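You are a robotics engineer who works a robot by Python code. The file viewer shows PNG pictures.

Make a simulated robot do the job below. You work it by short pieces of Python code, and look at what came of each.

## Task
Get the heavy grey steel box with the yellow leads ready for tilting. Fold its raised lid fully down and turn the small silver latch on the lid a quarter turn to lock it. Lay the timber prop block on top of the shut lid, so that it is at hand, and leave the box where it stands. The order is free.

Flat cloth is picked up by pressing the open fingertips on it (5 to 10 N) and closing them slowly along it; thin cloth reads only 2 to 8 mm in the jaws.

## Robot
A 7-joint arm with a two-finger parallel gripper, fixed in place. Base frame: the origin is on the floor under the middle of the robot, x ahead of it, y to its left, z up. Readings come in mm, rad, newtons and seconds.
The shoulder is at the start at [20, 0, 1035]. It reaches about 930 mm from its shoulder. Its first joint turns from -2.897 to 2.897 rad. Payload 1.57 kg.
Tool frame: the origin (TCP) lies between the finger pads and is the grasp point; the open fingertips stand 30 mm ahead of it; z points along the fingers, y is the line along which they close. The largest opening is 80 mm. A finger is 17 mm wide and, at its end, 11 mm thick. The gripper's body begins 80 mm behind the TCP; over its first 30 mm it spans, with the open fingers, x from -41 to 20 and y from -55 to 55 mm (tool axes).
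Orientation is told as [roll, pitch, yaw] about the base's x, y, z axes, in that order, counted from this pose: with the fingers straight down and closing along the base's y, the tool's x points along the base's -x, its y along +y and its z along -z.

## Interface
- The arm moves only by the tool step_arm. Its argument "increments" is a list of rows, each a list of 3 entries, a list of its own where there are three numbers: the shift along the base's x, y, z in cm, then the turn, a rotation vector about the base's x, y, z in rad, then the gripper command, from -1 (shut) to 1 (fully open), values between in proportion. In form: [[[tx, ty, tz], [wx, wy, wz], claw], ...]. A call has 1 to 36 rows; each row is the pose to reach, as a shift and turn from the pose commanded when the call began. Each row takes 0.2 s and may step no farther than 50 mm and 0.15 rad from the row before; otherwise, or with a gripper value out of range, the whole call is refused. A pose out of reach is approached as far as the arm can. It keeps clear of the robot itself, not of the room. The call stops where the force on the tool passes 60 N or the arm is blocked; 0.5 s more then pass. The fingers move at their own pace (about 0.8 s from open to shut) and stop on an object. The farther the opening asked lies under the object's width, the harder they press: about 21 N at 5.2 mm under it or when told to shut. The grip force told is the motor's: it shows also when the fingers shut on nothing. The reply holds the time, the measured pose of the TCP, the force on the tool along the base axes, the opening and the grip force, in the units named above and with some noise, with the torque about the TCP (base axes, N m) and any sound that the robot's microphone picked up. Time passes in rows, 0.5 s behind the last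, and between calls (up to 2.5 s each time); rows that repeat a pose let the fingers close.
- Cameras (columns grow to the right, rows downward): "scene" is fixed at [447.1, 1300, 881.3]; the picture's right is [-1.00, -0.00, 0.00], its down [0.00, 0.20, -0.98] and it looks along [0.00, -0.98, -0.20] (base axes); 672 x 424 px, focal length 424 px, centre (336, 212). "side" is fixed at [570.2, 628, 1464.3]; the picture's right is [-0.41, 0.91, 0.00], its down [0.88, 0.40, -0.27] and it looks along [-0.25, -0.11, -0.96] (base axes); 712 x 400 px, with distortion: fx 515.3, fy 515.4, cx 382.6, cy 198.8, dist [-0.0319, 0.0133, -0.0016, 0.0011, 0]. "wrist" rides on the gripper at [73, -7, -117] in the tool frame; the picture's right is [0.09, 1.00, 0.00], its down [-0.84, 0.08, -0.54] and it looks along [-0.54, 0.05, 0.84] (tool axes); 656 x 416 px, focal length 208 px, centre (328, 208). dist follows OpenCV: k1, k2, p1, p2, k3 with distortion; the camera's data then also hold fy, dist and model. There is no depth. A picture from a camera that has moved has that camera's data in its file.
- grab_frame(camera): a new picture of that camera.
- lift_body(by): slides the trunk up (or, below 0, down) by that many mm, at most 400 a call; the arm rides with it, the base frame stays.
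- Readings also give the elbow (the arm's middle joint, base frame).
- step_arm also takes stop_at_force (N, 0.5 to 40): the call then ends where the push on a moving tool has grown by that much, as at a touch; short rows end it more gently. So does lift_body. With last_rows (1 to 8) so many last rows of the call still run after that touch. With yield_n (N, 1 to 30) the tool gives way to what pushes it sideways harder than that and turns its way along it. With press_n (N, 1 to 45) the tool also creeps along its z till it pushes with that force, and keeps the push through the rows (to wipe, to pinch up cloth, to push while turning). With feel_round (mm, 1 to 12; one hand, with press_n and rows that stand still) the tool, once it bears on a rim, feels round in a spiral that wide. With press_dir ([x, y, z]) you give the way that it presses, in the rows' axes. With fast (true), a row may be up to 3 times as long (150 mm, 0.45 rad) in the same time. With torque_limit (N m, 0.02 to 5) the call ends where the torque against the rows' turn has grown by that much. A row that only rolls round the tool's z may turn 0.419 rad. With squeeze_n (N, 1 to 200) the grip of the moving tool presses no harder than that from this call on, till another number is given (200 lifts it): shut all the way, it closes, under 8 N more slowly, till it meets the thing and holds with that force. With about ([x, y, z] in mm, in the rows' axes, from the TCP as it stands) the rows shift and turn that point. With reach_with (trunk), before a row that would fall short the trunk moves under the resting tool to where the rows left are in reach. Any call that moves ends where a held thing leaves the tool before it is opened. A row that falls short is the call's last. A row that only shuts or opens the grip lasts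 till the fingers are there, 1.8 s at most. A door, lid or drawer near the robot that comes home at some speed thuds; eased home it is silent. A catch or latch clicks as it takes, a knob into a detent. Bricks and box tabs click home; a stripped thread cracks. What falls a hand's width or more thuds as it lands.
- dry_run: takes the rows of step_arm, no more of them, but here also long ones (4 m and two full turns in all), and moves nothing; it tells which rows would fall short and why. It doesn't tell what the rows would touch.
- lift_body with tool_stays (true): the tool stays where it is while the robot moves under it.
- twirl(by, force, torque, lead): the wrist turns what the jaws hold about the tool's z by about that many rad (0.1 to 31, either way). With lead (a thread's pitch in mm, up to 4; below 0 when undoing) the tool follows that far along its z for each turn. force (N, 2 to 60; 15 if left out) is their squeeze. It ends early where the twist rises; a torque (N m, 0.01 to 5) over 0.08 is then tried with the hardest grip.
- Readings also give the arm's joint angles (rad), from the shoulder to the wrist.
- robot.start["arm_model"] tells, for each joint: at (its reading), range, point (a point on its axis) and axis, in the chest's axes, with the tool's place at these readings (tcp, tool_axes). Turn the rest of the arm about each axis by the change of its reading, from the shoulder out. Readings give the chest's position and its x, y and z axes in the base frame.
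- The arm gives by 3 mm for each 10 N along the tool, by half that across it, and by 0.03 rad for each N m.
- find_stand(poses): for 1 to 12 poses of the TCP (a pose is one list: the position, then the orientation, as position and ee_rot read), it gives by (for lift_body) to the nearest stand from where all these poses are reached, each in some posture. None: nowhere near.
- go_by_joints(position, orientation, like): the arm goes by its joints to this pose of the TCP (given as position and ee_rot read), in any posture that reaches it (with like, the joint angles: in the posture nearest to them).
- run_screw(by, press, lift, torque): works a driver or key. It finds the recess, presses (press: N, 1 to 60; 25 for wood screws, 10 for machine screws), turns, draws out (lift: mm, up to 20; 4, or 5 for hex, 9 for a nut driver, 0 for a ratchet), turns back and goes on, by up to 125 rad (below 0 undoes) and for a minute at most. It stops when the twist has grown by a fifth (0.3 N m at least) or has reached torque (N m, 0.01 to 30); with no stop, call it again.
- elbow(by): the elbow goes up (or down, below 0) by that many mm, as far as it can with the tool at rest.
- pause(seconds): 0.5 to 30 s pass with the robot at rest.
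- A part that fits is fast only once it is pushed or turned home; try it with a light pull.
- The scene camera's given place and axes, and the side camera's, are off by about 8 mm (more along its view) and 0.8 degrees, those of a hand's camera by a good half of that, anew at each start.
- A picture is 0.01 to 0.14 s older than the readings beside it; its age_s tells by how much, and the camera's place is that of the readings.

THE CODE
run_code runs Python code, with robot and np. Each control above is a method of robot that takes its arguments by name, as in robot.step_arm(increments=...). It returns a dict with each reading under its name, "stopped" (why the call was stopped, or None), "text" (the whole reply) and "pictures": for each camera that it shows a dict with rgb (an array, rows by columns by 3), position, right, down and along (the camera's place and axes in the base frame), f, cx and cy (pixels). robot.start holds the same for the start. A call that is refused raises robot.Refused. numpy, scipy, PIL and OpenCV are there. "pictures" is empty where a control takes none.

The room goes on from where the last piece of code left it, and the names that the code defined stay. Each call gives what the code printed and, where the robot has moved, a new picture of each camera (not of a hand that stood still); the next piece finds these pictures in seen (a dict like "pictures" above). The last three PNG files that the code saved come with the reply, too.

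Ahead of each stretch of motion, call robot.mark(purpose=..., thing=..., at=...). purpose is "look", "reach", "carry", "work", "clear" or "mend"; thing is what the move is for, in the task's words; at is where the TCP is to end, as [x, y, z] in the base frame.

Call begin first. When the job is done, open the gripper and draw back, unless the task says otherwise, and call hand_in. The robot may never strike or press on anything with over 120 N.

Request:
begin()

```text
The code runs in /workdir/runs/start0.
time: 0.0
position: [352.7, 422.6, 911.9]
ee_rot: [0.0, 0.003, -0.001]
ft_force: [0.4, -0.4, 0.2]
moment: [0.02, 0.01, 0.0]
opening: 80.0
grasp_force: 0.0
joint angles: [-0.97, 0.634, -0.094, 1.553, 0.068, 0.956, 0.855]
elbow: [160.4, 198.5, 1305.5]
trunk travel left (down, up): [-215.0, 265.0]
chest position: [0.3, 1.0, 1034.3]
chest axes: [[1.0, 0.0, 0.0], [0.0, 1.0, 0.0], [0.0, 0.0, 1.0]]
at 0 s; pictures: scene, wrist, side
```

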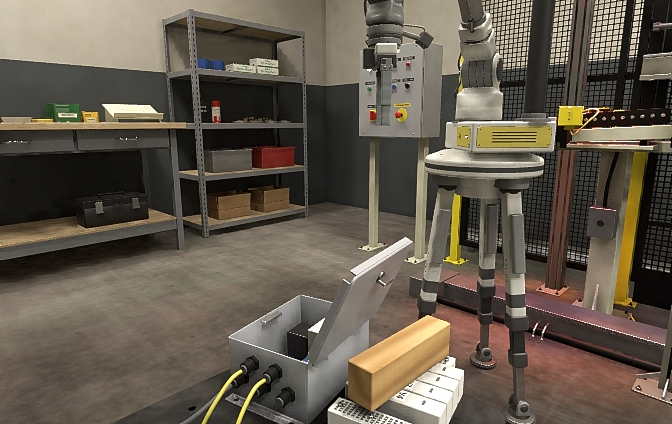

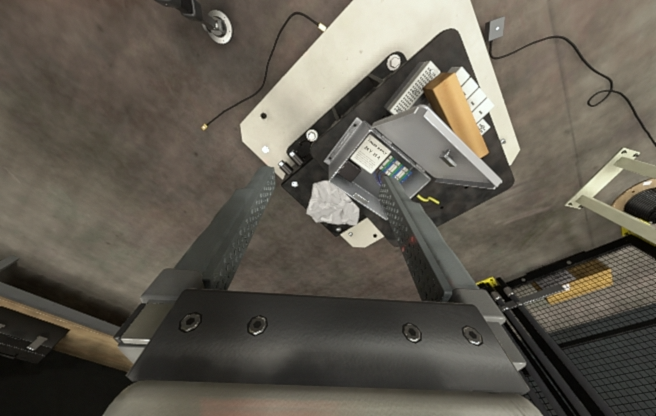

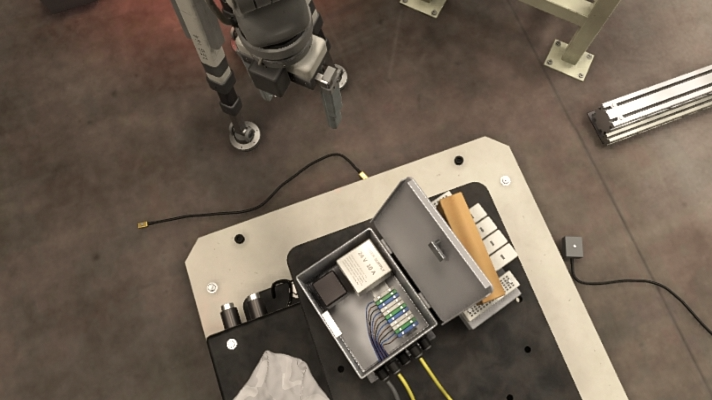

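```python
from PIL import Image
import cv2
S=robot.start
print({k:v for k,v in S.items() if k not in('pictures',)})
for n,p in S['pictures'].items():
    print(n,{k:(v if k!='rgb' else v.shape) for k,v in p.items()})
def crop(p,box,s,name):
    im=Image.fromarray(np.asarray(p['rgb']).astype(np.uint8)).crop(box)
    im=im.resize((im.width*s,im.height*s),Image.BICUBIC); im.save(name)
P=S['pictures']
crop(P['scene'],(200,220,480,424),4,'a.png')
crop(P['side'],(280,160,540,400),4,'b.png')
crop(P['wrist'],(300,50,520,240),5,'c.png')
```

```text
{'stopped': None, 'text': 'time: 0.0\nposition: [352.7, 422.6, 911.9]\nee_rot: [0.0, 0.003, -0.001]\nft_force: [0.4, -0.4, 0.2]\nmoment: [0.02, 0.01, 0.0]\nopening: 80.0\ngrasp_force: 0.0\njoint angles: [-0.97, 0.634, -0.094, 1.553, 0.068, 0.956, 0.855]\nelbow: [160.4, 198.5, 1305.5]\ntrunk travel left (down, up): [-215.0, 265.0]\nchest position: [0.3, 1.0, 1034.3]\nchest axes: [[1.0, 0.0, 0.0], [0.0, 1.0, 0.0], [0.0, 0.0, 1.0]]', 'time': 0.0, 'position': [352.7, 422.6, 911.9], 'ee_rot': [0.0, 0.003, -0.001], 'ft_force': [0.4, -0.4, 0.2], 'moment': [0.02, 0.01, 0.0], 'opening': 80.0, 'grasp_force': 0.0, 'joint angles': [-0.97, 0.634, -0.094, 1.553, 0.068, 0.956, 0.855], 'elbow': [160.4, 198.5, 1305.5], 'trunk travel left (down, up)': [-215.0, 265.0], 'chest position': [0.3, 1.0, 1034.3], 'chest axes': [[1.0, 0.0, 0.0], [0.0, 1.0, 0.0], [0.0, 0.0, 1.0]], 'arm_model': {'at': [-0.96953, 0.63408, -0.09355, 1.55387, 0.06737, 0.95661, 0.85539], 'range': [[-2.86234, 2.86234], [-1.46608, 2.05949], [-2.56563, 2.56563], [0.03491, 2.56563], [-2.86234, 2.86234], [-2.00713, 2.00713], [-3.00197, 3.00197]], 'point': [[20.0, 0.0, -140.0], [20.0, 0.0, 0.0], [56.2, 52.8, 87.0], [158.8, 196.7, 269.8], [228.3, 280.2, 235.0], [352.3, 422.8, 101.8], [352.3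, 422.8, 31.8]], 'axis': [[0.0, 0.0, -1.0], [-0.8247, 0.5656, 0.0], [0.3351, 0.4886, 0.8056], [-0.7785, 0.6252, -0.0553], [0.5362, 0.6168, -0.5762], [-0.7548, 0.656, -0.0003], [0.0003, -0.0001, -1.0]], 'slides': [False, False, False, False, False, False, False], 'tcp': [352.3, 422.8, -123.2], 'tool_axes': [[-1.0, 0.0001, -0.0003], [0.0001, 1.0, -0.0001], [0.0003, -0.0001, -1.0]]}}
scene {'position': array([ 447.1, 1300. ,  881.3]), 'right': array([-1.e+00, -2.e-04,  0.e+00]), 'down': array([ 0.    ,  0.1964, -0.9805]), 'along': array([ 2.000e-04, -9.805e-01, -1.964e-01]), 'f': 424.4, 'cx': 336.0, 'cy': 212.0, 'age_s': 0.042, 'rgb': (424, 672, 3)}
wrist {'position': array([ 278.3,  416. , 1029.1]), 'right': array([-9.300e-02,  9.957e-01,  2.000e-04]), 'down': array([0.8362, 0.078 , 0.5429]), 'along': array([ 0.5406,  0.0507, -0.8398]), 'f': 207.7, 'cx': 328.0, 'cy': 208.0, 'age_s': 0.035, 'rgb': (416, 656, 3)}
side {'position': array([ 570.2,  628. , 1464.3]), 'right': array([-0.4133,  0.9106,  0.    ]), 'down': array([ 0.8757,  0.3974, -0.2741]), 'along': array([-0.2496, -0.1133, -0.9617]), 'f': 515.3, 'cx': 382.6, 'cy': 198.8, 'fy': 515.4, 'dist': array([-0.0319,  0.0133, -0.0016,  0.0011,  0.    ]), 'model': 'radial', 'age_s': 0.021, 'rgb': (400, 712, 3)}
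at 0 s; pictures: a.png, b.png, c.png
```

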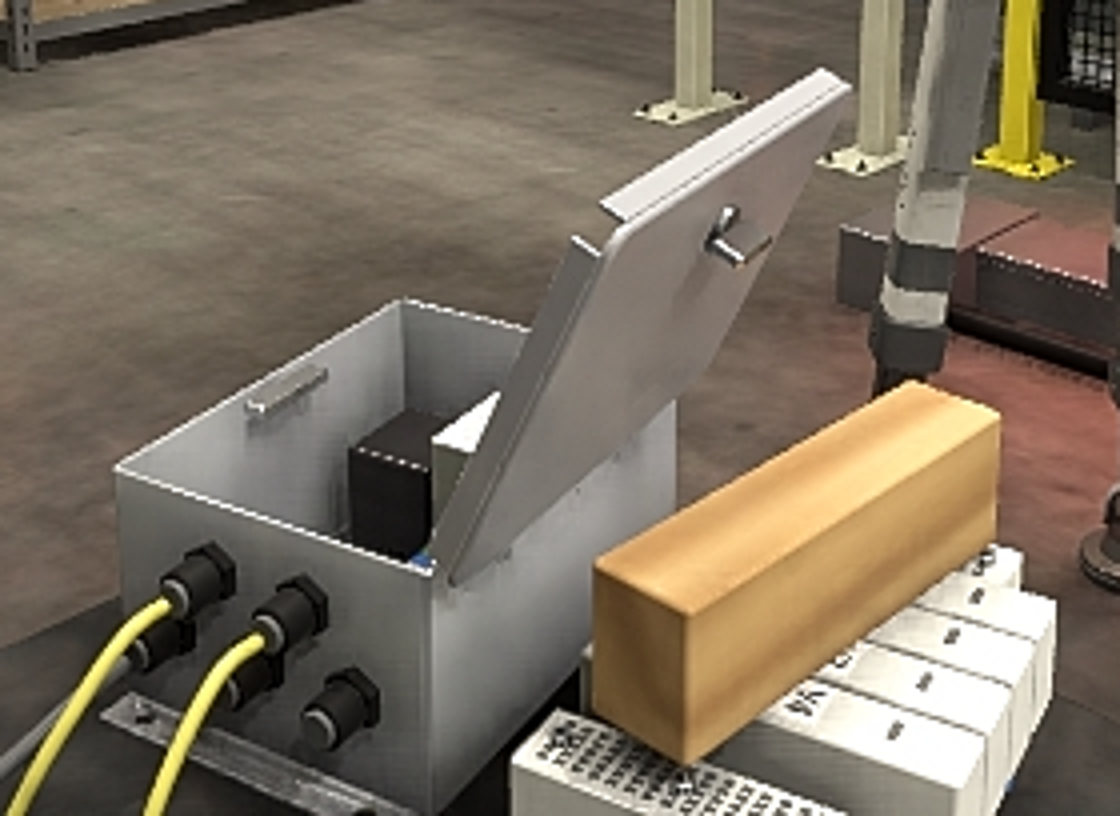

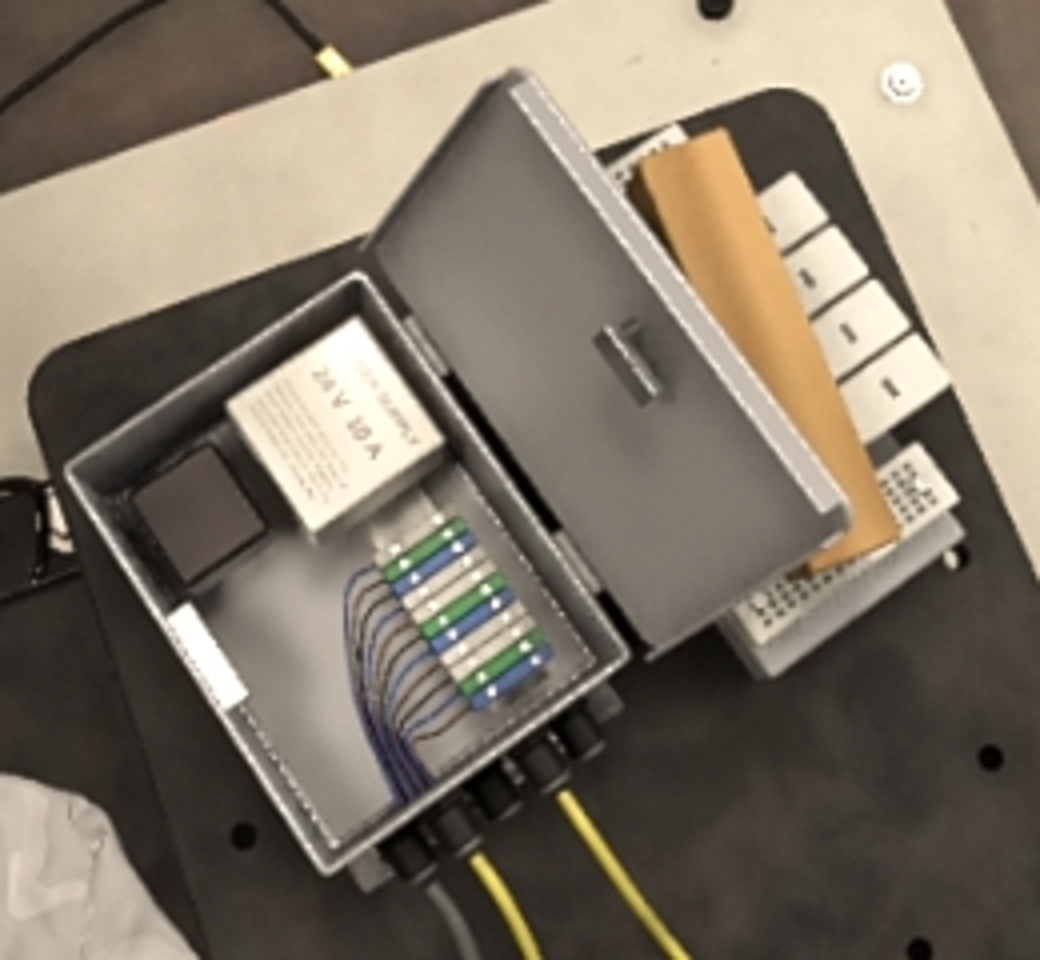

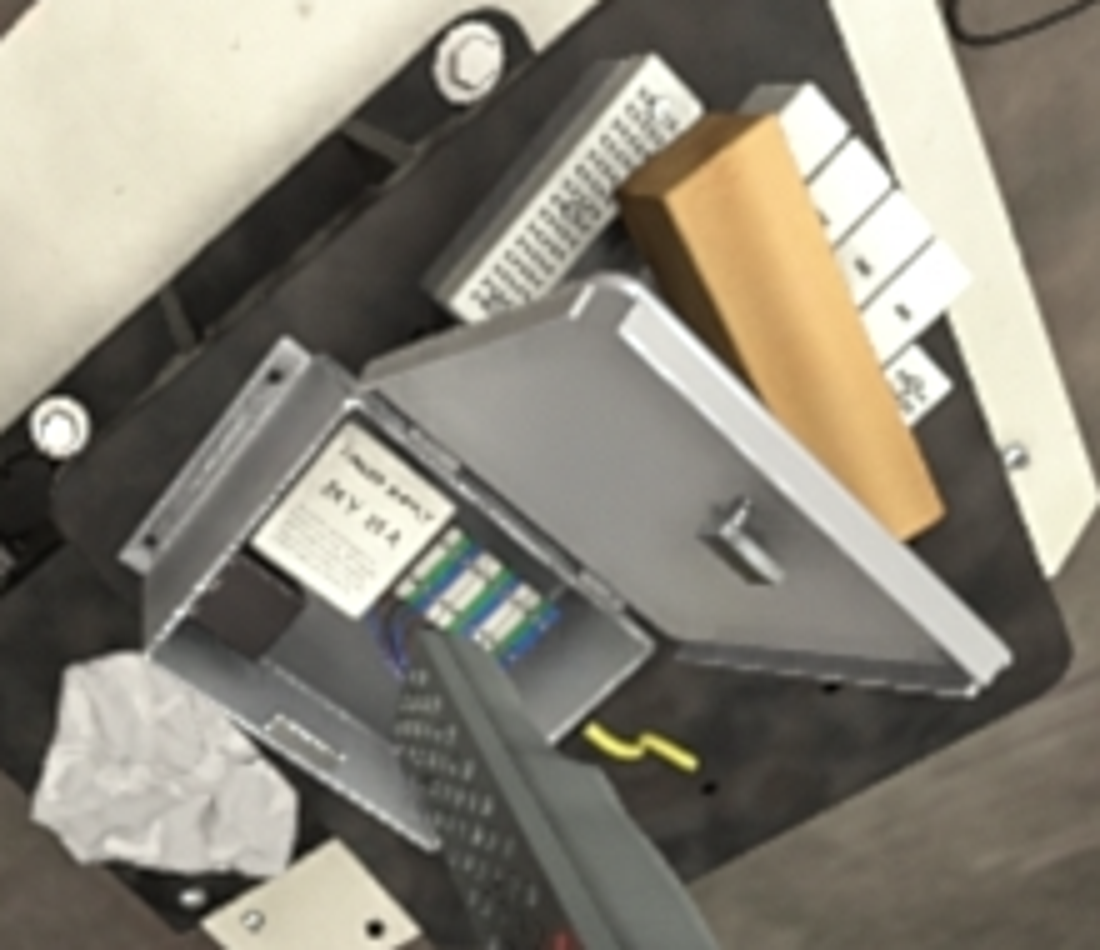

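```python
def ray(p,u,v):
    if 'dist' in p and p.get('dist') is not None:
        K=np.array([[p['f'],0,p['cx']],[0,p.get('fy',p['f']),p['cy']],[0,0,1]])
        x,y=cv2.undistortPoints(np.array([[[u,v]]],float),K,np.array(p['dist']))[0,0]
    else: x,y=(u-p['cx'])/p['f'],(v-p['cy'])/p['f']
    d=np.array(p['along'])+x*np.array(p['right'])+y*np.array(p['down'])
    return np.array(p['position'],float),d/np.linalg.norm(d)
def proj(p,X):
    X=np.atleast_2d(np.array(X,float))-np.array(p['position'])
    z=X@np.array(p['along']);x=X@np.array(p['right'])/z;y=X@np.array(p['down'])/z
    if p.get('dist') is not None:
        k1,k2,p1,p2,k3=p['dist'];r2=x*x+y*y;c=1+k1*r2+k2*r2*r2+k3*r2**3
        x,y=x*c+2*p1*x*y+p2*(r2+2*x*x),y*c+p1*(r2+2*y*y)+2*p2*x*y
    return np.c_[p['cx']+p['f']*x,p['cy']+p.get('fy',p['f'])*y]
def tri(obs):
    A=np.zeros((3,3));b=np.zeros(3)
    for p,(u,v) in obs:
        o,d=ray(p,u,v);M=np.eye(3)-np.outer(d,d);A+=M;b+=M@o
    X=np.linalg.solve(A,b)
    return X,[np.round(proj(p,X)[0]-np.array(uv),1) for p,uv in obs]
def onz(p,u,v,z):
    o,d=ray(p,u,v);return o+d*(z-o[2])/d[2]
sc=lambda x,y:(200+x/4-.5,220+y/4-.5)
sd=lambda x,y:(280+x/4-.5,160+y/4-.5)
wr=lambda x,y:(300+x/5-.5,50+y/5-.5)
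pts={
'A':dict(scene=sc(402,301),side=sd(66,470),wrist=wr(148,655)),
'B':dict(scene=sc(116,468),side=sd(326,874),wrist=wr(437,850)),
'C':dict(scene=sc(432,573),side=sd(630,655),wrist=wr(656,640)),
'D':dict(side=sd(357,270),wrist=wr(357,396)),
'lidF_far':dict(scene=sc(822,68),side=sd(510,90),wrist=wr(619,331)),
'lidF_near':dict(scene=sc(600,204),side=sd(822,515),wrist=wr(985,683)),
'blk_near_in':dict(scene=sc(595,563),side=sd(812,573),wrist=wr(902,542)),
'blk_near_out':dict(scene=sc(692,614),side=sd(901,538),wrist=wr(945,516)),
'blk_far_in':dict(scene=sc(912,380),side=sd(641,160),wrist=wr(663,195)),
'blk_far_out':dict(scene=sc(1000,414),side=sd(724,126),wrist=wr(775,114)),
}
for k,o in pts.items():
    X,r=tri([(P[c],uv) for c,uv in o.items()]);print(k,X.round(1),r)
# averaged frames
def avg(cam,n=6):
    fs=[robot.grab_frame(camera=cam)['pictures'][cam] for i in range(n)]
    p=dict(fs[-1]);p['rgb']=np.mean([f['rgb'] for f in fs],0);return p
PA={c:avg(c) for c in('scene','side','wrist')}
crop(PA['scene'],(335,230,425,310),12,'a.png')
crop(PA['side'],(395,170,505,310),7,'b.png')
```

```text
A [522.9 437.8 524.3] [array([0.9, 1. ]), array([ 2.4, -1.1]), array([-1.5,  2.2])]
B [632.5 621.5 524.7] [array([0.6, 0.4]), array([ 3.4, -0.7]), array([-1.9,  1.3])]
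C [490.  704.3 523.5] [array([0.8, 0.9]), array([ 3.2, -2.2]), array([-2.4,  2.4])]
D [381.2 521.  519.3] [array([ 3.6, -1.1]), array([-2.6,  1.8])]
lidF_far [323.  562.4 688.1] [array([0.3, 0.4]), array([ 2.4, -2. ]), array([-2.8,  3.2])]
lidF_near [427.4 737.3 685.5] [array([0.7, 0.1]), array([ 3.2, -1.7]), array([-3.6,  2.1])]
blk_near_in [423.9 765.9 565.8] [array([ 4.6, -0.1]), array([ 8.2, -3.5]), array([-8.7,  6.3])]
blk_near_out [399.3 790.  561.8] [array([-0.4, -0.3]), array([ 3.5, -1.9]), array([-3.2,  1.6])]
blk_far_in [289.1 618.1 563.6] [array([0.3, 0.6]), array([ 1.7, -2.5]), array([-2. ,  3.2])]
blk_far_out [259.2 648.3 563.8] [array([ 0.3, -0.1]), array([ 2.6, -1.8]), array([-3.1,  3. ])]
at 0 s; pictures: a.png, b.png
```

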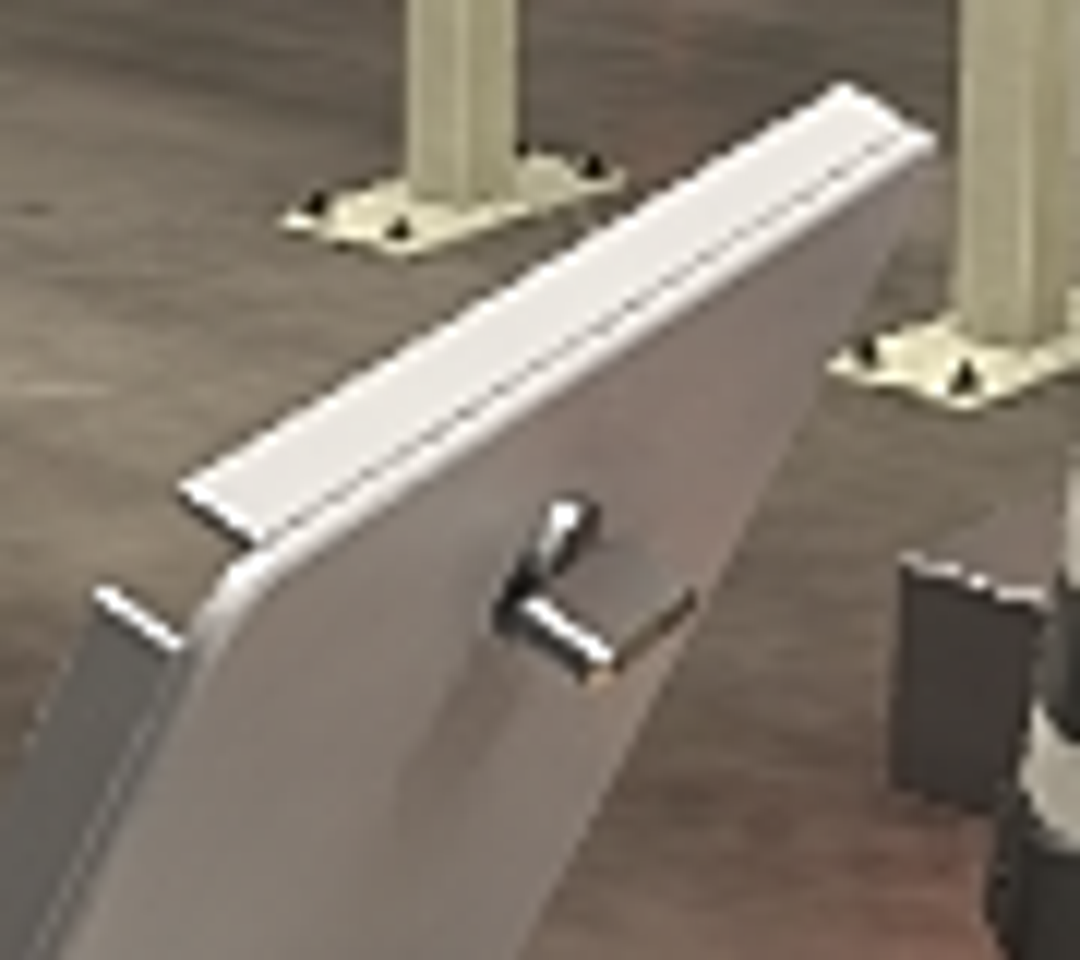

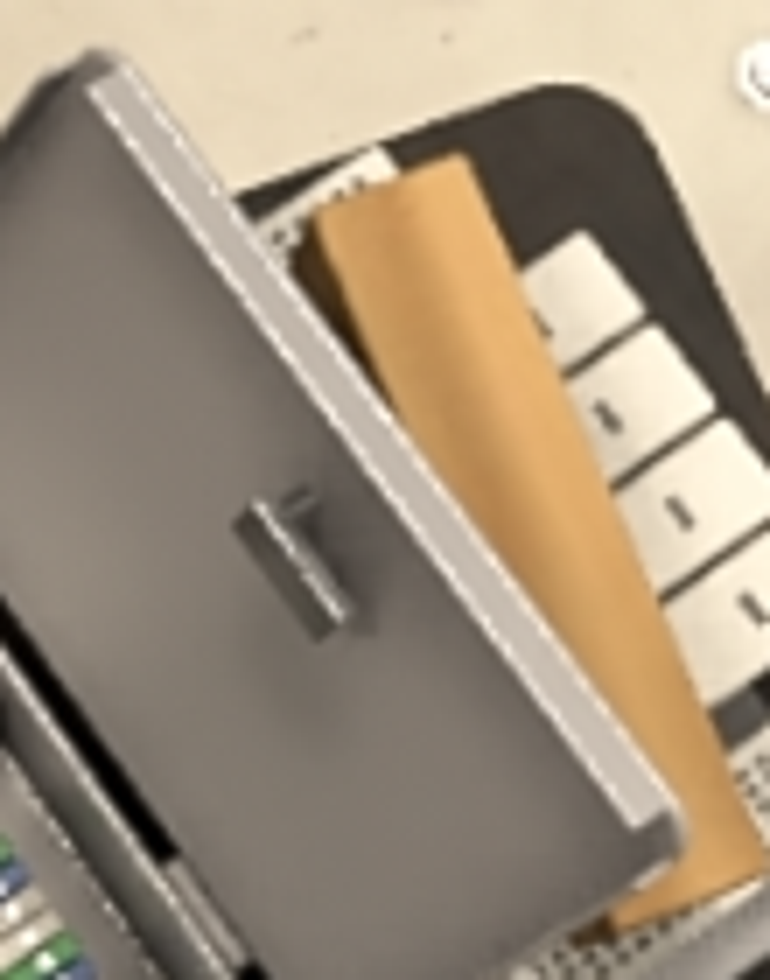

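```python
crop(PA['scene'],(345,0,455,135),7,'a.png')
crop(PA['side'],(215,0,365,140),7,'b.png')
crop(PA['wrist'],(100,140,560,416),3,'c.png')
print(proj(P['scene'],[[352.7,422.6+40,881.9],[352.7,422.6-40,881.9],[352.7,422.6+51,881.9]]))
print(proj(P['side'],[[352.7,422.6+40,881.9],[352.7,422.6-40,881.9],[352.7,422.6+51,881.9]]))
print(proj(P['wrist'],[[352.7+dx,422.6+dy,881.9] for dy in(-40,40) for dx in(-8.5,8.5)]))
```

```text
[[384.88875292 126.67185546]
 [380.63241077 126.69961572]
 [385.538456   126.66761803]]
[[333.23457783 120.22691008]
 [275.72482518  95.96584178]
 [341.29039764 123.62677385]]
[[276.03961668 171.85931051]
 [276.93413384 191.55860655]
 [379.71910794 180.78613383]
 [375.01362118 199.53728844]]
at 0 s; pictures: a.png, b.png, c.png
```

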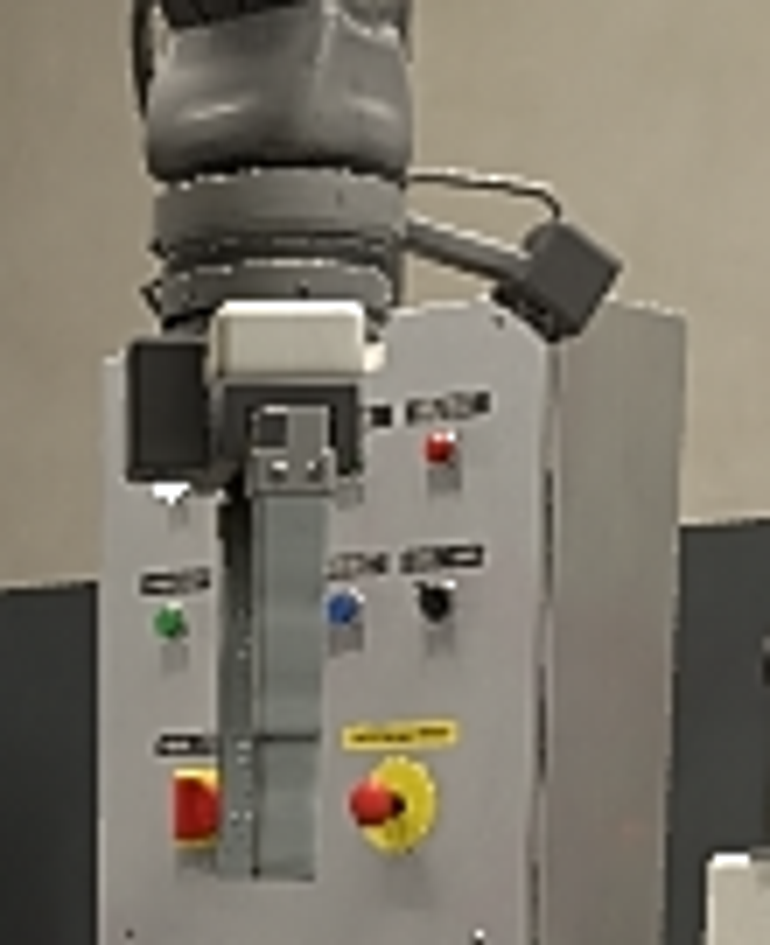

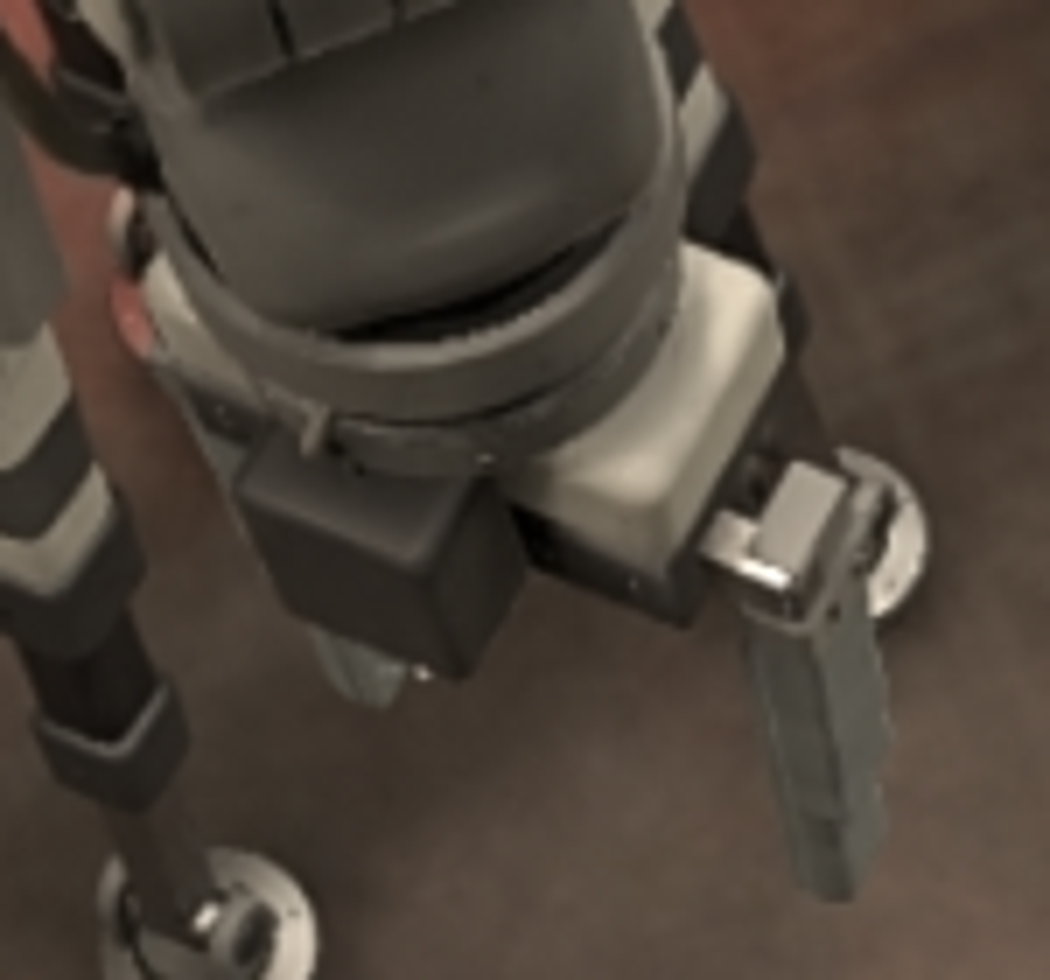

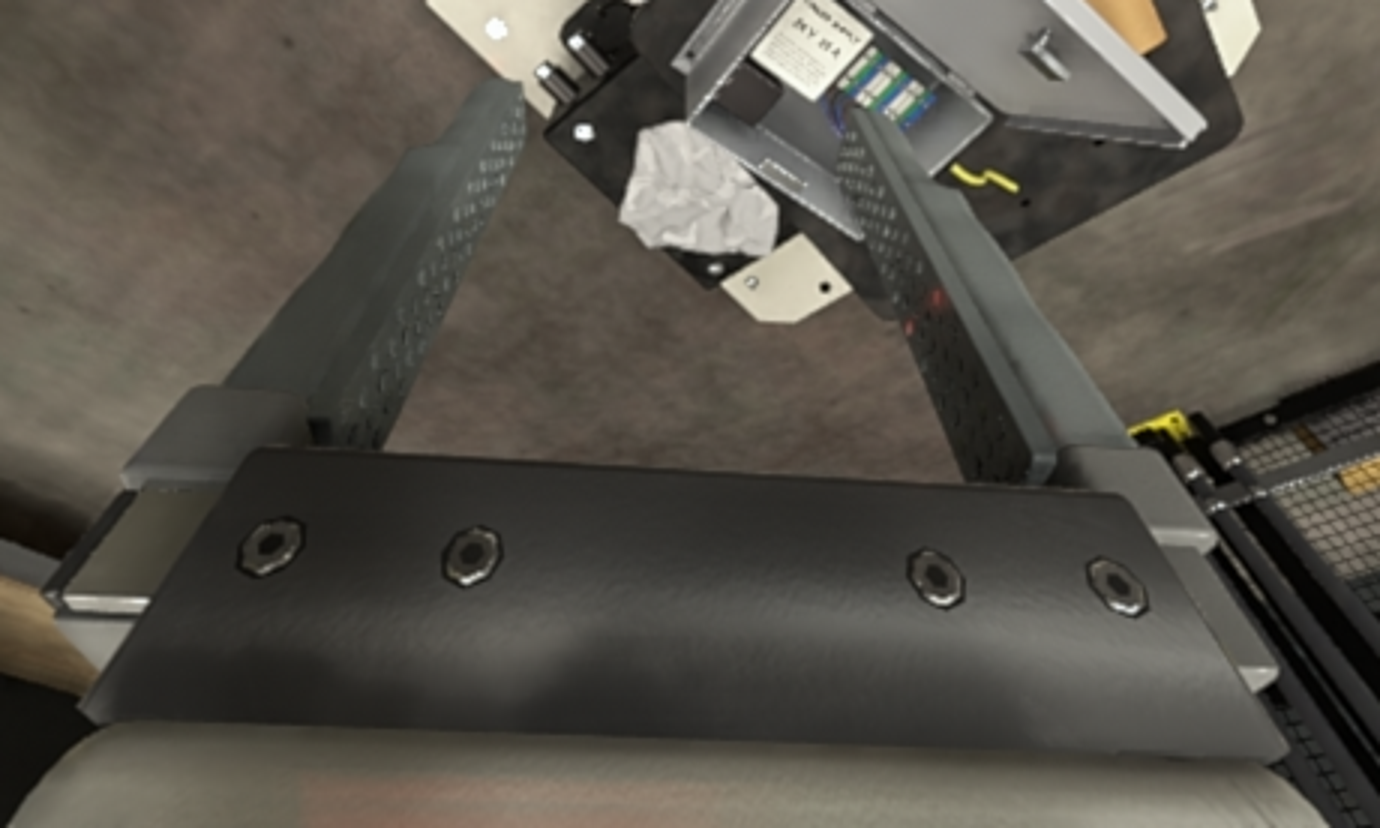

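```python
from scipy.spatial.transform import Rotation as Rot
from scipy.optimize import least_squares
R0=np.diag([-1.,1,-1])
def Rtool(rpy): return Rot.from_euler('xyz',rpy).as_matrix()@R0
def rpy_of(R): return Rot.from_matrix(R@R0.T).as_euler('xyz')
def corr(p,c):
    q=dict(p);M=np.c_[p['right'],p['down'],p['along']]
    q['position']=np.array(p['position'])+M@c[:3]
    M2=M@Rot.from_rotvec(c[3:]).as_matrix()
    q['right'],q['down'],q['along']=M2.T;return q
OBS=[]  # cam, picture, name or xyz, uv, sigma
for k,o in pts.items():
    if k=='blk_near_in': continue
    for c,uv in o.items(): OBS.append((c,P[c],k,np.array(uv)+.5,.6))
for k,o in {'v1':dict(side=sd(795,171),wrist=wr(808,83),scene=sc(1056,601)),
            'v4':dict(side=sd(953,383),wrist=wr(974,277),scene=sc(957,793)),
            'bolt':dict(side=sd(990,757),wrist=wr(830,685))}.items():
    print(k,tri([(P[c],uv) for c,uv in o.items()]))
    if k!='bolt':
        for c,uv in o.items(): OBS.append((c,P[c],k,np.array(uv)+.5,.6))
OBS+= [('scene',P['scene'],np.array([352.7,473.6,881.9]),np.array([385.7,125.4]),.6),
       ('side',P['side'],np.array([352.7,473.6,881.9]),np.array([333.3,128.1]),1.2),
       ('wrist',P['wrist'],np.array([344.2,422.6,881.9]),np.array([328.8,171.7]),2)]
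def bundle(verbose=True):
    names=sorted({o[2] for o in OBS if isinstance(o[2],str)})
    X0=[tri([(o[1],o[3]) for o in OBS if isinstance(o[2],str) and o[2]==n])[0] for n in names]
    cams=['scene','side','wrist']
    sg=np.r_[[5,5,8,.008,.008,.008]*2,[3,3,4,.005,.005,.005]]
    def un(x): return {c:x[6*i:6*i+6]*sg[6*i:6*i+6] for i,c in enumerate(cams)},{n:x[18+3*i:21+3*i] for i,n in enumerate(names)}
    def f(x):
        C,X=un(x);r=list(x[:18])
        for c,p,k,uv,s in OBS:
            r+=list((proj(corr(p,C[c]),X[k] if isinstance(k,str) else k)[0]-uv)/s)
        A,B,Cc,D=[X[k] for k in 'ABCD']
        r+=list((A-B+Cc-D)/.7)+[(A[2]-B[2])/.5,(A[2]-D[2])/.5,(B-A)@(D-A)/200/.7]
        return np.array(r)
    s=least_squares(f,np.r_[np.zeros(18),np.ravel(X0)],loss='soft_l1',f_scale=2)
    C,X=un(s.x)
    if verbose:
        for c in C: print(c,C[c][:3].round(1),np.degrees(C[c][3:]).round(2))
        for n in X: print(n,X[n].round(1))
        r=f(s.x)[18:18+2*len(OBS)].reshape(-1,2)
        print('rms',np.sqrt((r**2).mean()),[(OBS[i][0],OBS[i][2],r[i].round(1)) for i in range(len(OBS)) if np.abs(r[i]).max()>2])
    return C,X
C,X=bundle()
```

```text
v1 (array([244.66117965, 688.72153571, 503.22317507]), [array([ 2.3, -2.2]), array([-2.7,  3. ]), array([0.1, 0.2])])
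v4 (array([309.0206713 , 796.92874837, 499.73748574]), [array([ 3.1, -2.2]), array([-3.6,  2.8]), array([ 0.5, -0.1])])
bolt (array([489.15383599, 844.62192925, 512.40604162]), [array([-14.5,   5.3]), array([10.9, -4.3])])
scene [ 0.  -1.7  0.1] [-0.28  0.09 -0.16]
side [ 6.8 -2.1 -2.4] [ 0.1   0.08 -0.23]
wrist [0.8 2.3 1.3] [-0.01 -0.22  0.01]
A [521.3 441.8 524.1]
B [630.  625.6 524.2]
C [488.7 708.7 524.3]
D [380.1 524.9 524.2]
blk_far_in [287.8 622.5 563.5]
blk_far_out [257.7 652.7 563.6]
blk_near_out [397.6 794.3 562.1]
lidF_far [321.6 566.6 687.3]
lidF_near [426.1 741.8 685.5]
v1 [243.3 693.2 503.5]
v4 [307.8 801.4 500.7]
rms 0.6197902843591875 []
at 0 s; pictures: none, as the robot has not moved
```

```python
Q={c:corr(PA[c],C[c]) for c in PA}
O=(X['C']+X['D'])/2
h=X['C']-X['D'];h[2]=0;h/=np.linalg.norm(h);ez=np.array([0,0,1.]);n=np.cross(h,ez)
BM=np.c_[n,h,ez]
tob=lambda x:(np.array(x)-O)@BM
frb=lambda x:O+np.array(x)@BM.T
print(O,n,h)
for k in X: print(k,tob(X[k]).round(1))
def onh(p,u,v,hh):
    o,d=ray(p,u,v);return tob(o+d*(hh-(o-O)@h)/(d@h))
s12=lambda x,y:(335+x/12,230+y/12)
s4=lambda x,y:(200+x/4,220+y/4)
print('side flange top in',onh(Q['scene'],*s12(95,593),110).round(1),'out',onh(Q['scene'],*s12(205,660),110).round(1))
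print('side flange bottom out',onh(Q['scene'],*s4(455,585),110).round(1))
print('front outer',onh(Q['scene'],*s12(285,575),102).round(1),onh(Q['scene'],*s12(935,138),-104).round(1))
for hh in(14,17,20):
  print(hh,'wing near tip',onh(Q['scene'],*s12(603,670),hh).round(1),'far tip',onh(Q['scene'],*s12(692,598),-hh).round(1),'near root',onh(Q['scene'],*s12(515,610),hh).round(1))
x,r=tri([(Q['side'],(395+246/7,170+510/7)),(Q['wrist'],(300+710/5,50+533/5))]);print('cam a',tob(x).round(1),r)
x,r=tri([(Q['side'],(395+335/7,170+630/7)),(Q['wrist'],(300+772/5,50+583/5))]);print('cam b',tob(x).round(1),r)
x,r=tri([(Q['side'],(280+428/4,160+345/4)),(Q['wrist'],(300+433/5,50+450/5))]);print('hinge a',tob(x).round(1),r)
x,r=tri([(Q['side'],(280+578/4,160+562/4)),(Q['wrist'],(300+600/5,50+592/5))]);print('hinge b',tob(x).round(1),r)
crop(PA['scene'],(295,315,375,385),12,'a.png')
crop(PA['side'],(360,210,455,335),8,'b.png')
crop(PA['wrist'],(360,100,505,195),8,'c.png')
```

```text
[434.4204144  616.82352815 524.23311667] [ 0.86103106 -0.50855237  0.        ] [0.50855237 0.86103106 0.        ]
A [ 1.638e+02 -1.066e+02 -1.000e-01]
B [ 1.639e+02  1.070e+02 -1.000e-01]
C [0.000e+00 1.067e+02 1.000e-01]
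D [ 0.000e+00 -1.067e+02 -1.000e-01]
blk_far_in [-129.2  -69.7   39.2]
blk_far_out [-170.4  -59.    39.4]
blk_near_out [-122.   134.1   37.9]
lidF_far [ -71.6 -100.6  163. ]
lidF_near [-70.7 103.4 161.3]
v1 [-203.4  -31.5  -20.7]
v4 [-202.9   94.5  -23.5]
side flange top in [-62.6 110.  149.3] out [-77.1 110.  144.1]
side flange bottom out [-13.  110.    1.2]
front outer [-83.1 102.  152.9] [ -84.3 -104.   155.7]
14 wing near tip [-84.6  14.  112. ] far tip [-85.2 -14.  112.9] near root [-71.8  14.  117.8]
17 wing near tip [-85.9  17.  113.3] far tip [-83.9 -17.  111.7] near root [-73.2  17.  119. ]
20 wing near tip [-87.2  20.  114.5] far tip [-82.7 -20.  110.5] near root [-74.6  20.  120.2]
cam a [-49.5  -5.  131.2] [array([-0.5,  0.2]), array([ 0.4, -0.2])]
cam b [-50.2  29.  132.4] [array([-0.1,  0. ]), array([ 0.1, -0. ])]
hinge a [ -4.8 -59.7   0.2] [array([-0.6,  0.2]), array([ 0.4, -0.3])]
hinge b [-3.3 60.4  0.9] [array([-0.6,  0.2]), array([ 0.4, -0.2])]
at 0 s; pictures: a.png, b.png, c.png
```

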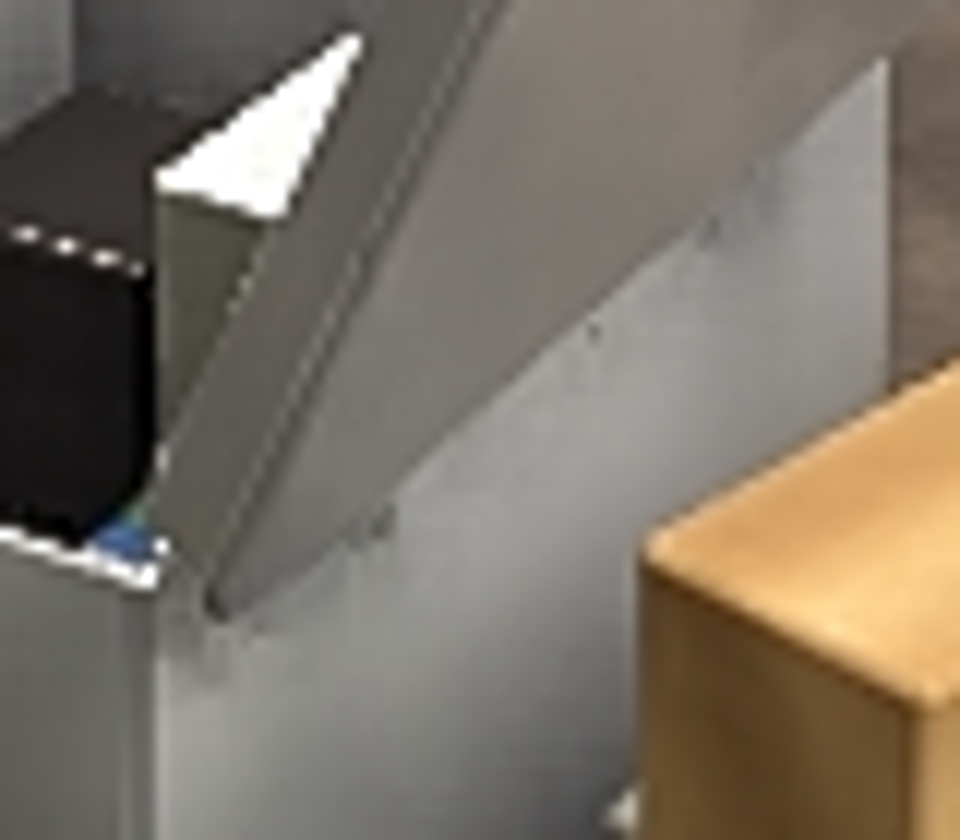

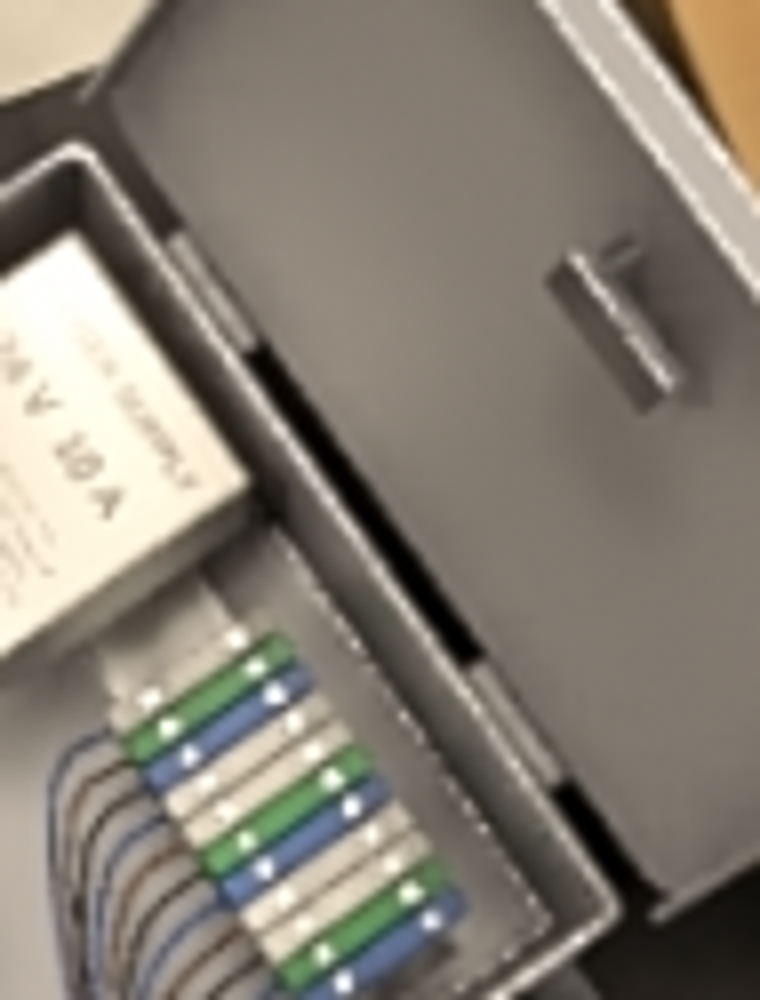

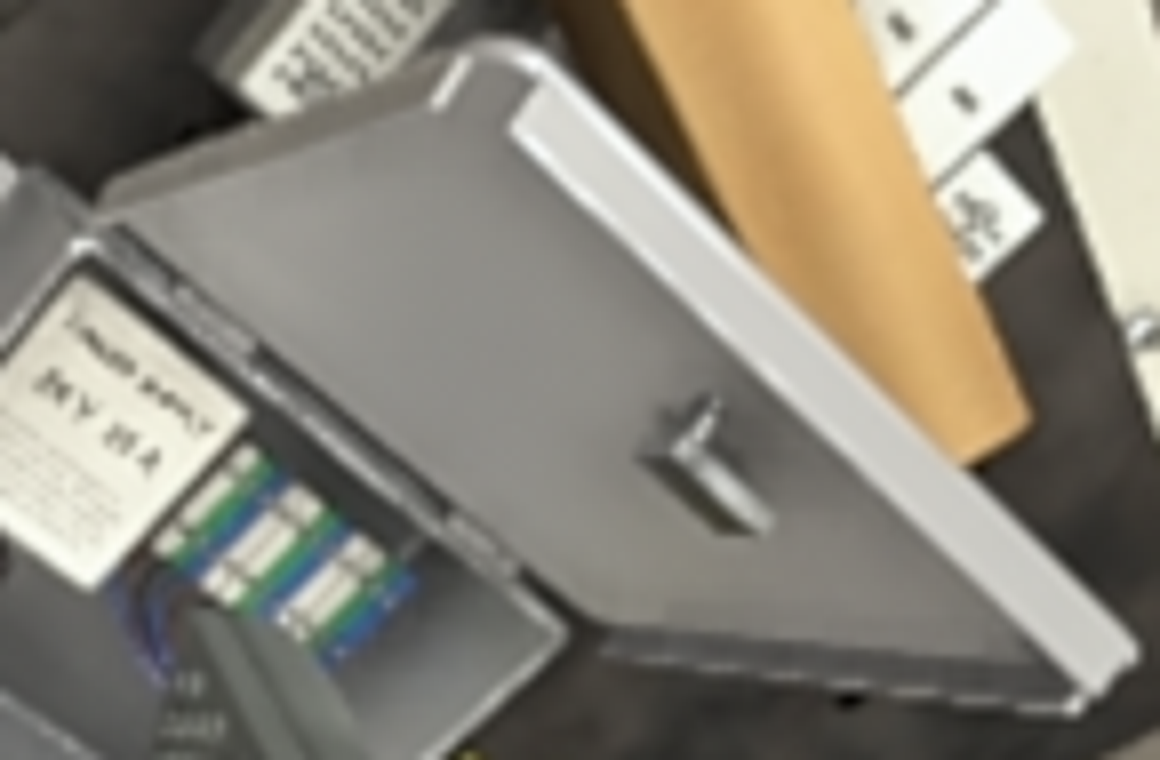

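```python
# hand body width from the wrist picture
for uv in[(250,450),(1120,494),(80,720),(1290,755)]:
    o,d=ray(Q['wrist'],100+uv[0]/3,140+uv[1]/3)
    print([(o+d*(352.7-xx-o[0])/d[0]-np.array([352.7,422.6,911.9])).round(1) for xx in(17,20)])
for uv in[(690,628),(783,345),(660,565)]:
    print([(onz(Q['side'],215+uv[0]/7,uv[1]/7,z)-np.array([352.7,422.6,911.9])).round(1) for z in(992,1020)])
HG=np.array([-4.5,0,.5]);RK=135.5
def lidax(th):
    t=np.radians(th);return n*np.cos(t)+ez*np.sin(t),-n*np.sin(t)+ez*np.cos(t)
def gpose(th,turn=0,al=40,be=15,mt=20,ht=4,dr=0,back=0):
    u,m=lidax(th);a,b=np.radians([al,be])
    m2=np.cos(b)*m+np.sin(b)*u;u2=np.cos(b)*u-np.sin(b)*m
    z=-(np.cos(a)*m2-np.sin(a)*h);y=-u2;x=np.cross(y,z)
    K=frb(HG)+u*(RK+dr)
    T=Rot.from_rotvec(m*np.radians(turn)).as_matrix()
    return K+T@(m*mt+h*ht-z*(30+back)),T@np.c_[x,y,z]
def pl(p,R): return [*map(float,p),*map(float,rpy_of(R))]
for al,be in[(40,15),(40,18),(40,12),(35,15),(30,15),(25,15),(25,18),(45,18)]:
    out=[]
    for th,tu in[(115,0),(60,0),(0,0),(0,-92)]:
        r=robot.find_stand(poses=[pl(*gpose(th,tu,al,be))]);out.append(r['text'])
    print(al,be,out)
print(gpose(115),gpose(0))
```

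```text
[array([-17. , -41.7,  80.8]), array([-20. , -39.7,  82.8])]
[array([-17. ,  43.8,  80.1]), array([-20. ,  41.1,  82.1])]
[array([-17. , -41. , 101.3]), array([-20. , -39. , 102.2])]
[array([-17. ,  44.3, 100.7]), array([-20. ,  41.6, 101.6])]
[array([13.1, 42.9, 80.1]), array([ 24.9,  52.8, 108.1])]
[array([-34.7,  34.3,  80.1]), array([-20.1,  44.7, 108.1])]
[array([ 5.7, 34.2, 80.1]), array([ 18. ,  44.6, 108.1])]
40 15 ['by: -200.0', 'by: -200.0', 'by: -200.0', 'by: None']
40 18 ['by: -200.0', 'by: -200.0', 'by: -200.0', 'by: None']
40 12 ['by: None', 'by: -200.0', 'by: -200.0', 'by: None']
35 15 ['by: None', 'by: -200.0', 'by: -200.0', 'by: None']
30 15 ['by: None', 'by: -200.0', 'by: -200.0', 'by: None']
25 15 ['by: None', 'by: -200.0', 'by: None', 'by: None']
25 18 ['by: None', 'by: -200.0', 'by: None', 'by: None']
45 18 ['by: -200.0', 'by: -200.0', 'by: -200.0', 'by: None']
(array([338.37229372, 655.80222811, 635.09478993]), array([[ 0.15547808,  0.14951647,  0.9764586 ],
       [-0.98151301, -0.08830919,  0.16980488],
       [ 0.1116189 , -0.98480775,  0.13302222]])) (array([544.56437627, 534.01861582, 566.93138002]), array([[-0.53281973, -0.83169214,  0.15617721],
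       [-0.5749824 ,  0.49122387,  0.65428919],
       [-0.62088515,  0.25881905, -0.73994211]]))
at 0 s; pictures: scene, wrist, side
```

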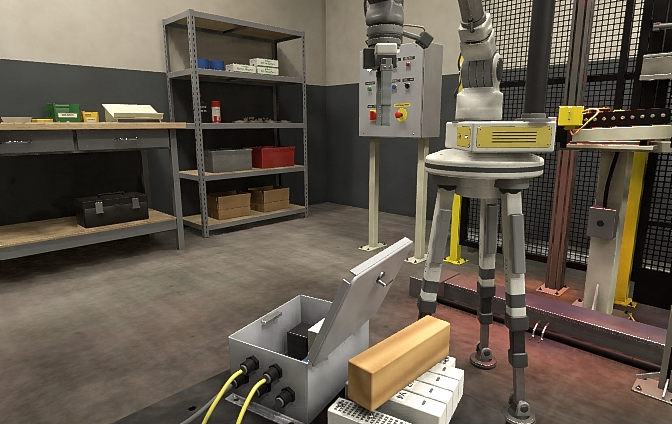

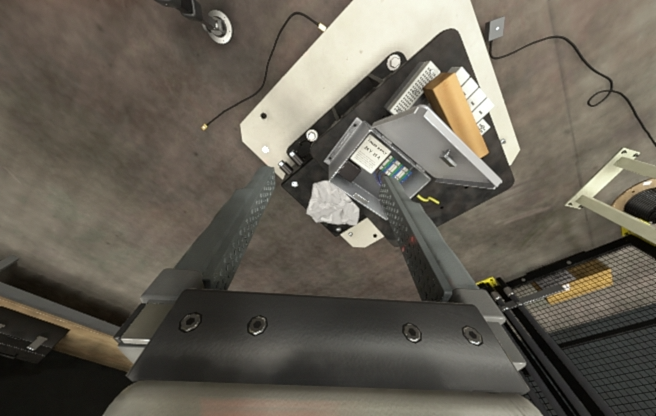

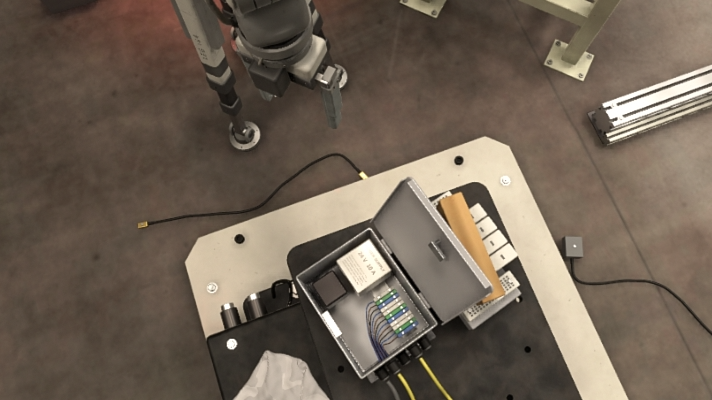

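```python
def wdist(p,R,sz=820): return np.linalg.norm(p-225*R[:,2]-np.array([20.3,1,sz]))
for al,be,th,tu in[(40,15,115,0),(40,12,115,0),(30,15,0,0),(25,15,0,0),(40,18,0,-92),(40,22,0,-92),(40,25,0,-92),(40,28,0,-92),(30,18,0,-92),(30,21,0,-92),(30,24,0,-92),(20,18,0,-92),(20,21,0,-92)]:
    p,R=gpose(th,tu,al,be);print(al,be,th,tu,round(wdist(p,R),1),robot.find_stand(poses=[pl(p,R)])['text'])
cur_p=np.array(S['position']);cur_R=Rtool(S['ee_rot'])
def row(p,R,g,p0=None,R0_=None):
    p0=cur_p if p0 is None else p0;R0_=cur_R if R0_ is None else R0_
    return [list(map(float,(p-p0)/10)),list(map(float,Rot.from_matrix(R@R0_.T).as_rotvec())),float(g)]
d=np.array([332.4,421.6,0]);d/=np.linalg.norm(d)
for L in(670,680,685,690,695,700,705):
    p=np.array([20.3,1,1034.3-225-60])+d*np.sqrt(L*L-3600)
    print(L,robot.dry_run(increments=[row(p,cur_R,1)])['text'])
```

```text
40 15 115 0 660.3 by: -200.0
40 12 115 0 662.9 by: None
30 15 0 0 662.2 by: -200.0
25 15 0 0 680.8 by: None
40 18 0 -92 692.0 by: None
40 22 0 -92 680.0 by: None
40 25 0 -92 671.3 by: None
40 28 0 -92 662.9 by: -200.0
30 18 0 -92 681.8 by: None
30 21 0 -92 671.4 by: None
30 24 0 -92 661.2 by: -200.0
20 18 0 -92 677.2 by: None
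20 21 0 -92 665.8 by: -200.0
670 every row is in reach
680 every row is in reach
685 every row is in reach
690 every row is in reach
695 every row is in reach
700 every row is in reach
705 every row is in reach
at 0 s; pictures: scene, wrist, side
```

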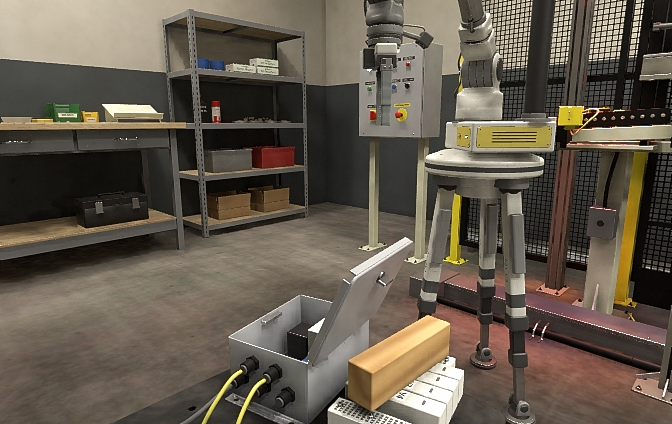

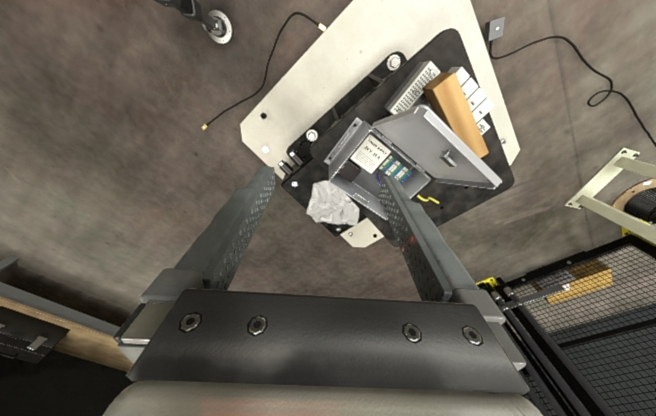

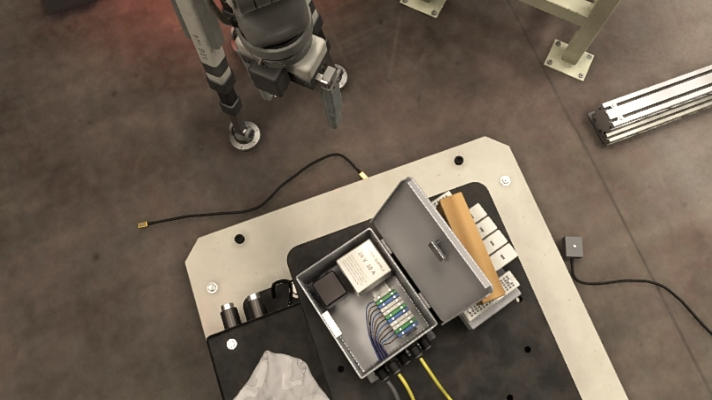

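```python
AL,BE=48,8
robot.mark(purpose='reach',thing='latch on the raised lid',at=[float(v) for v in gpose(115,0,AL,BE)[0]])
r=robot.lift_body(by=-215);print(r['text'])
r1=r
P1={c:avg(c,4) for c in('scene','side','wrist')}
crop(P1['wrist'],(330,0,656,300),4,'a.png')
```

```text
time: 3.2
position: [352.8, 422.7, 697.3]
ee_rot: [0.0, 0.003, -0.001]
ft_force: [-0.6, 0.7, -0.3]
moment: [-0.01, 0.0, -0.01]
opening: 80.0
grasp_force: 0.1
joint angles: [-0.97, 0.634, -0.096, 1.555, 0.068, 0.956, 0.853]
elbow: [160.5, 197.2, 1090.4]
trunk travel left (down, up): [0.0, 480.0]
chest position: [-0.4, -0.4, 820.5]
chest axes: [[1.0, 0.0, 0.0], [0.0, 1.0, 0.0], [0.0, 0.0, 1.0]]
at 3 s; pictures: scene, wrist, side, a.png
```

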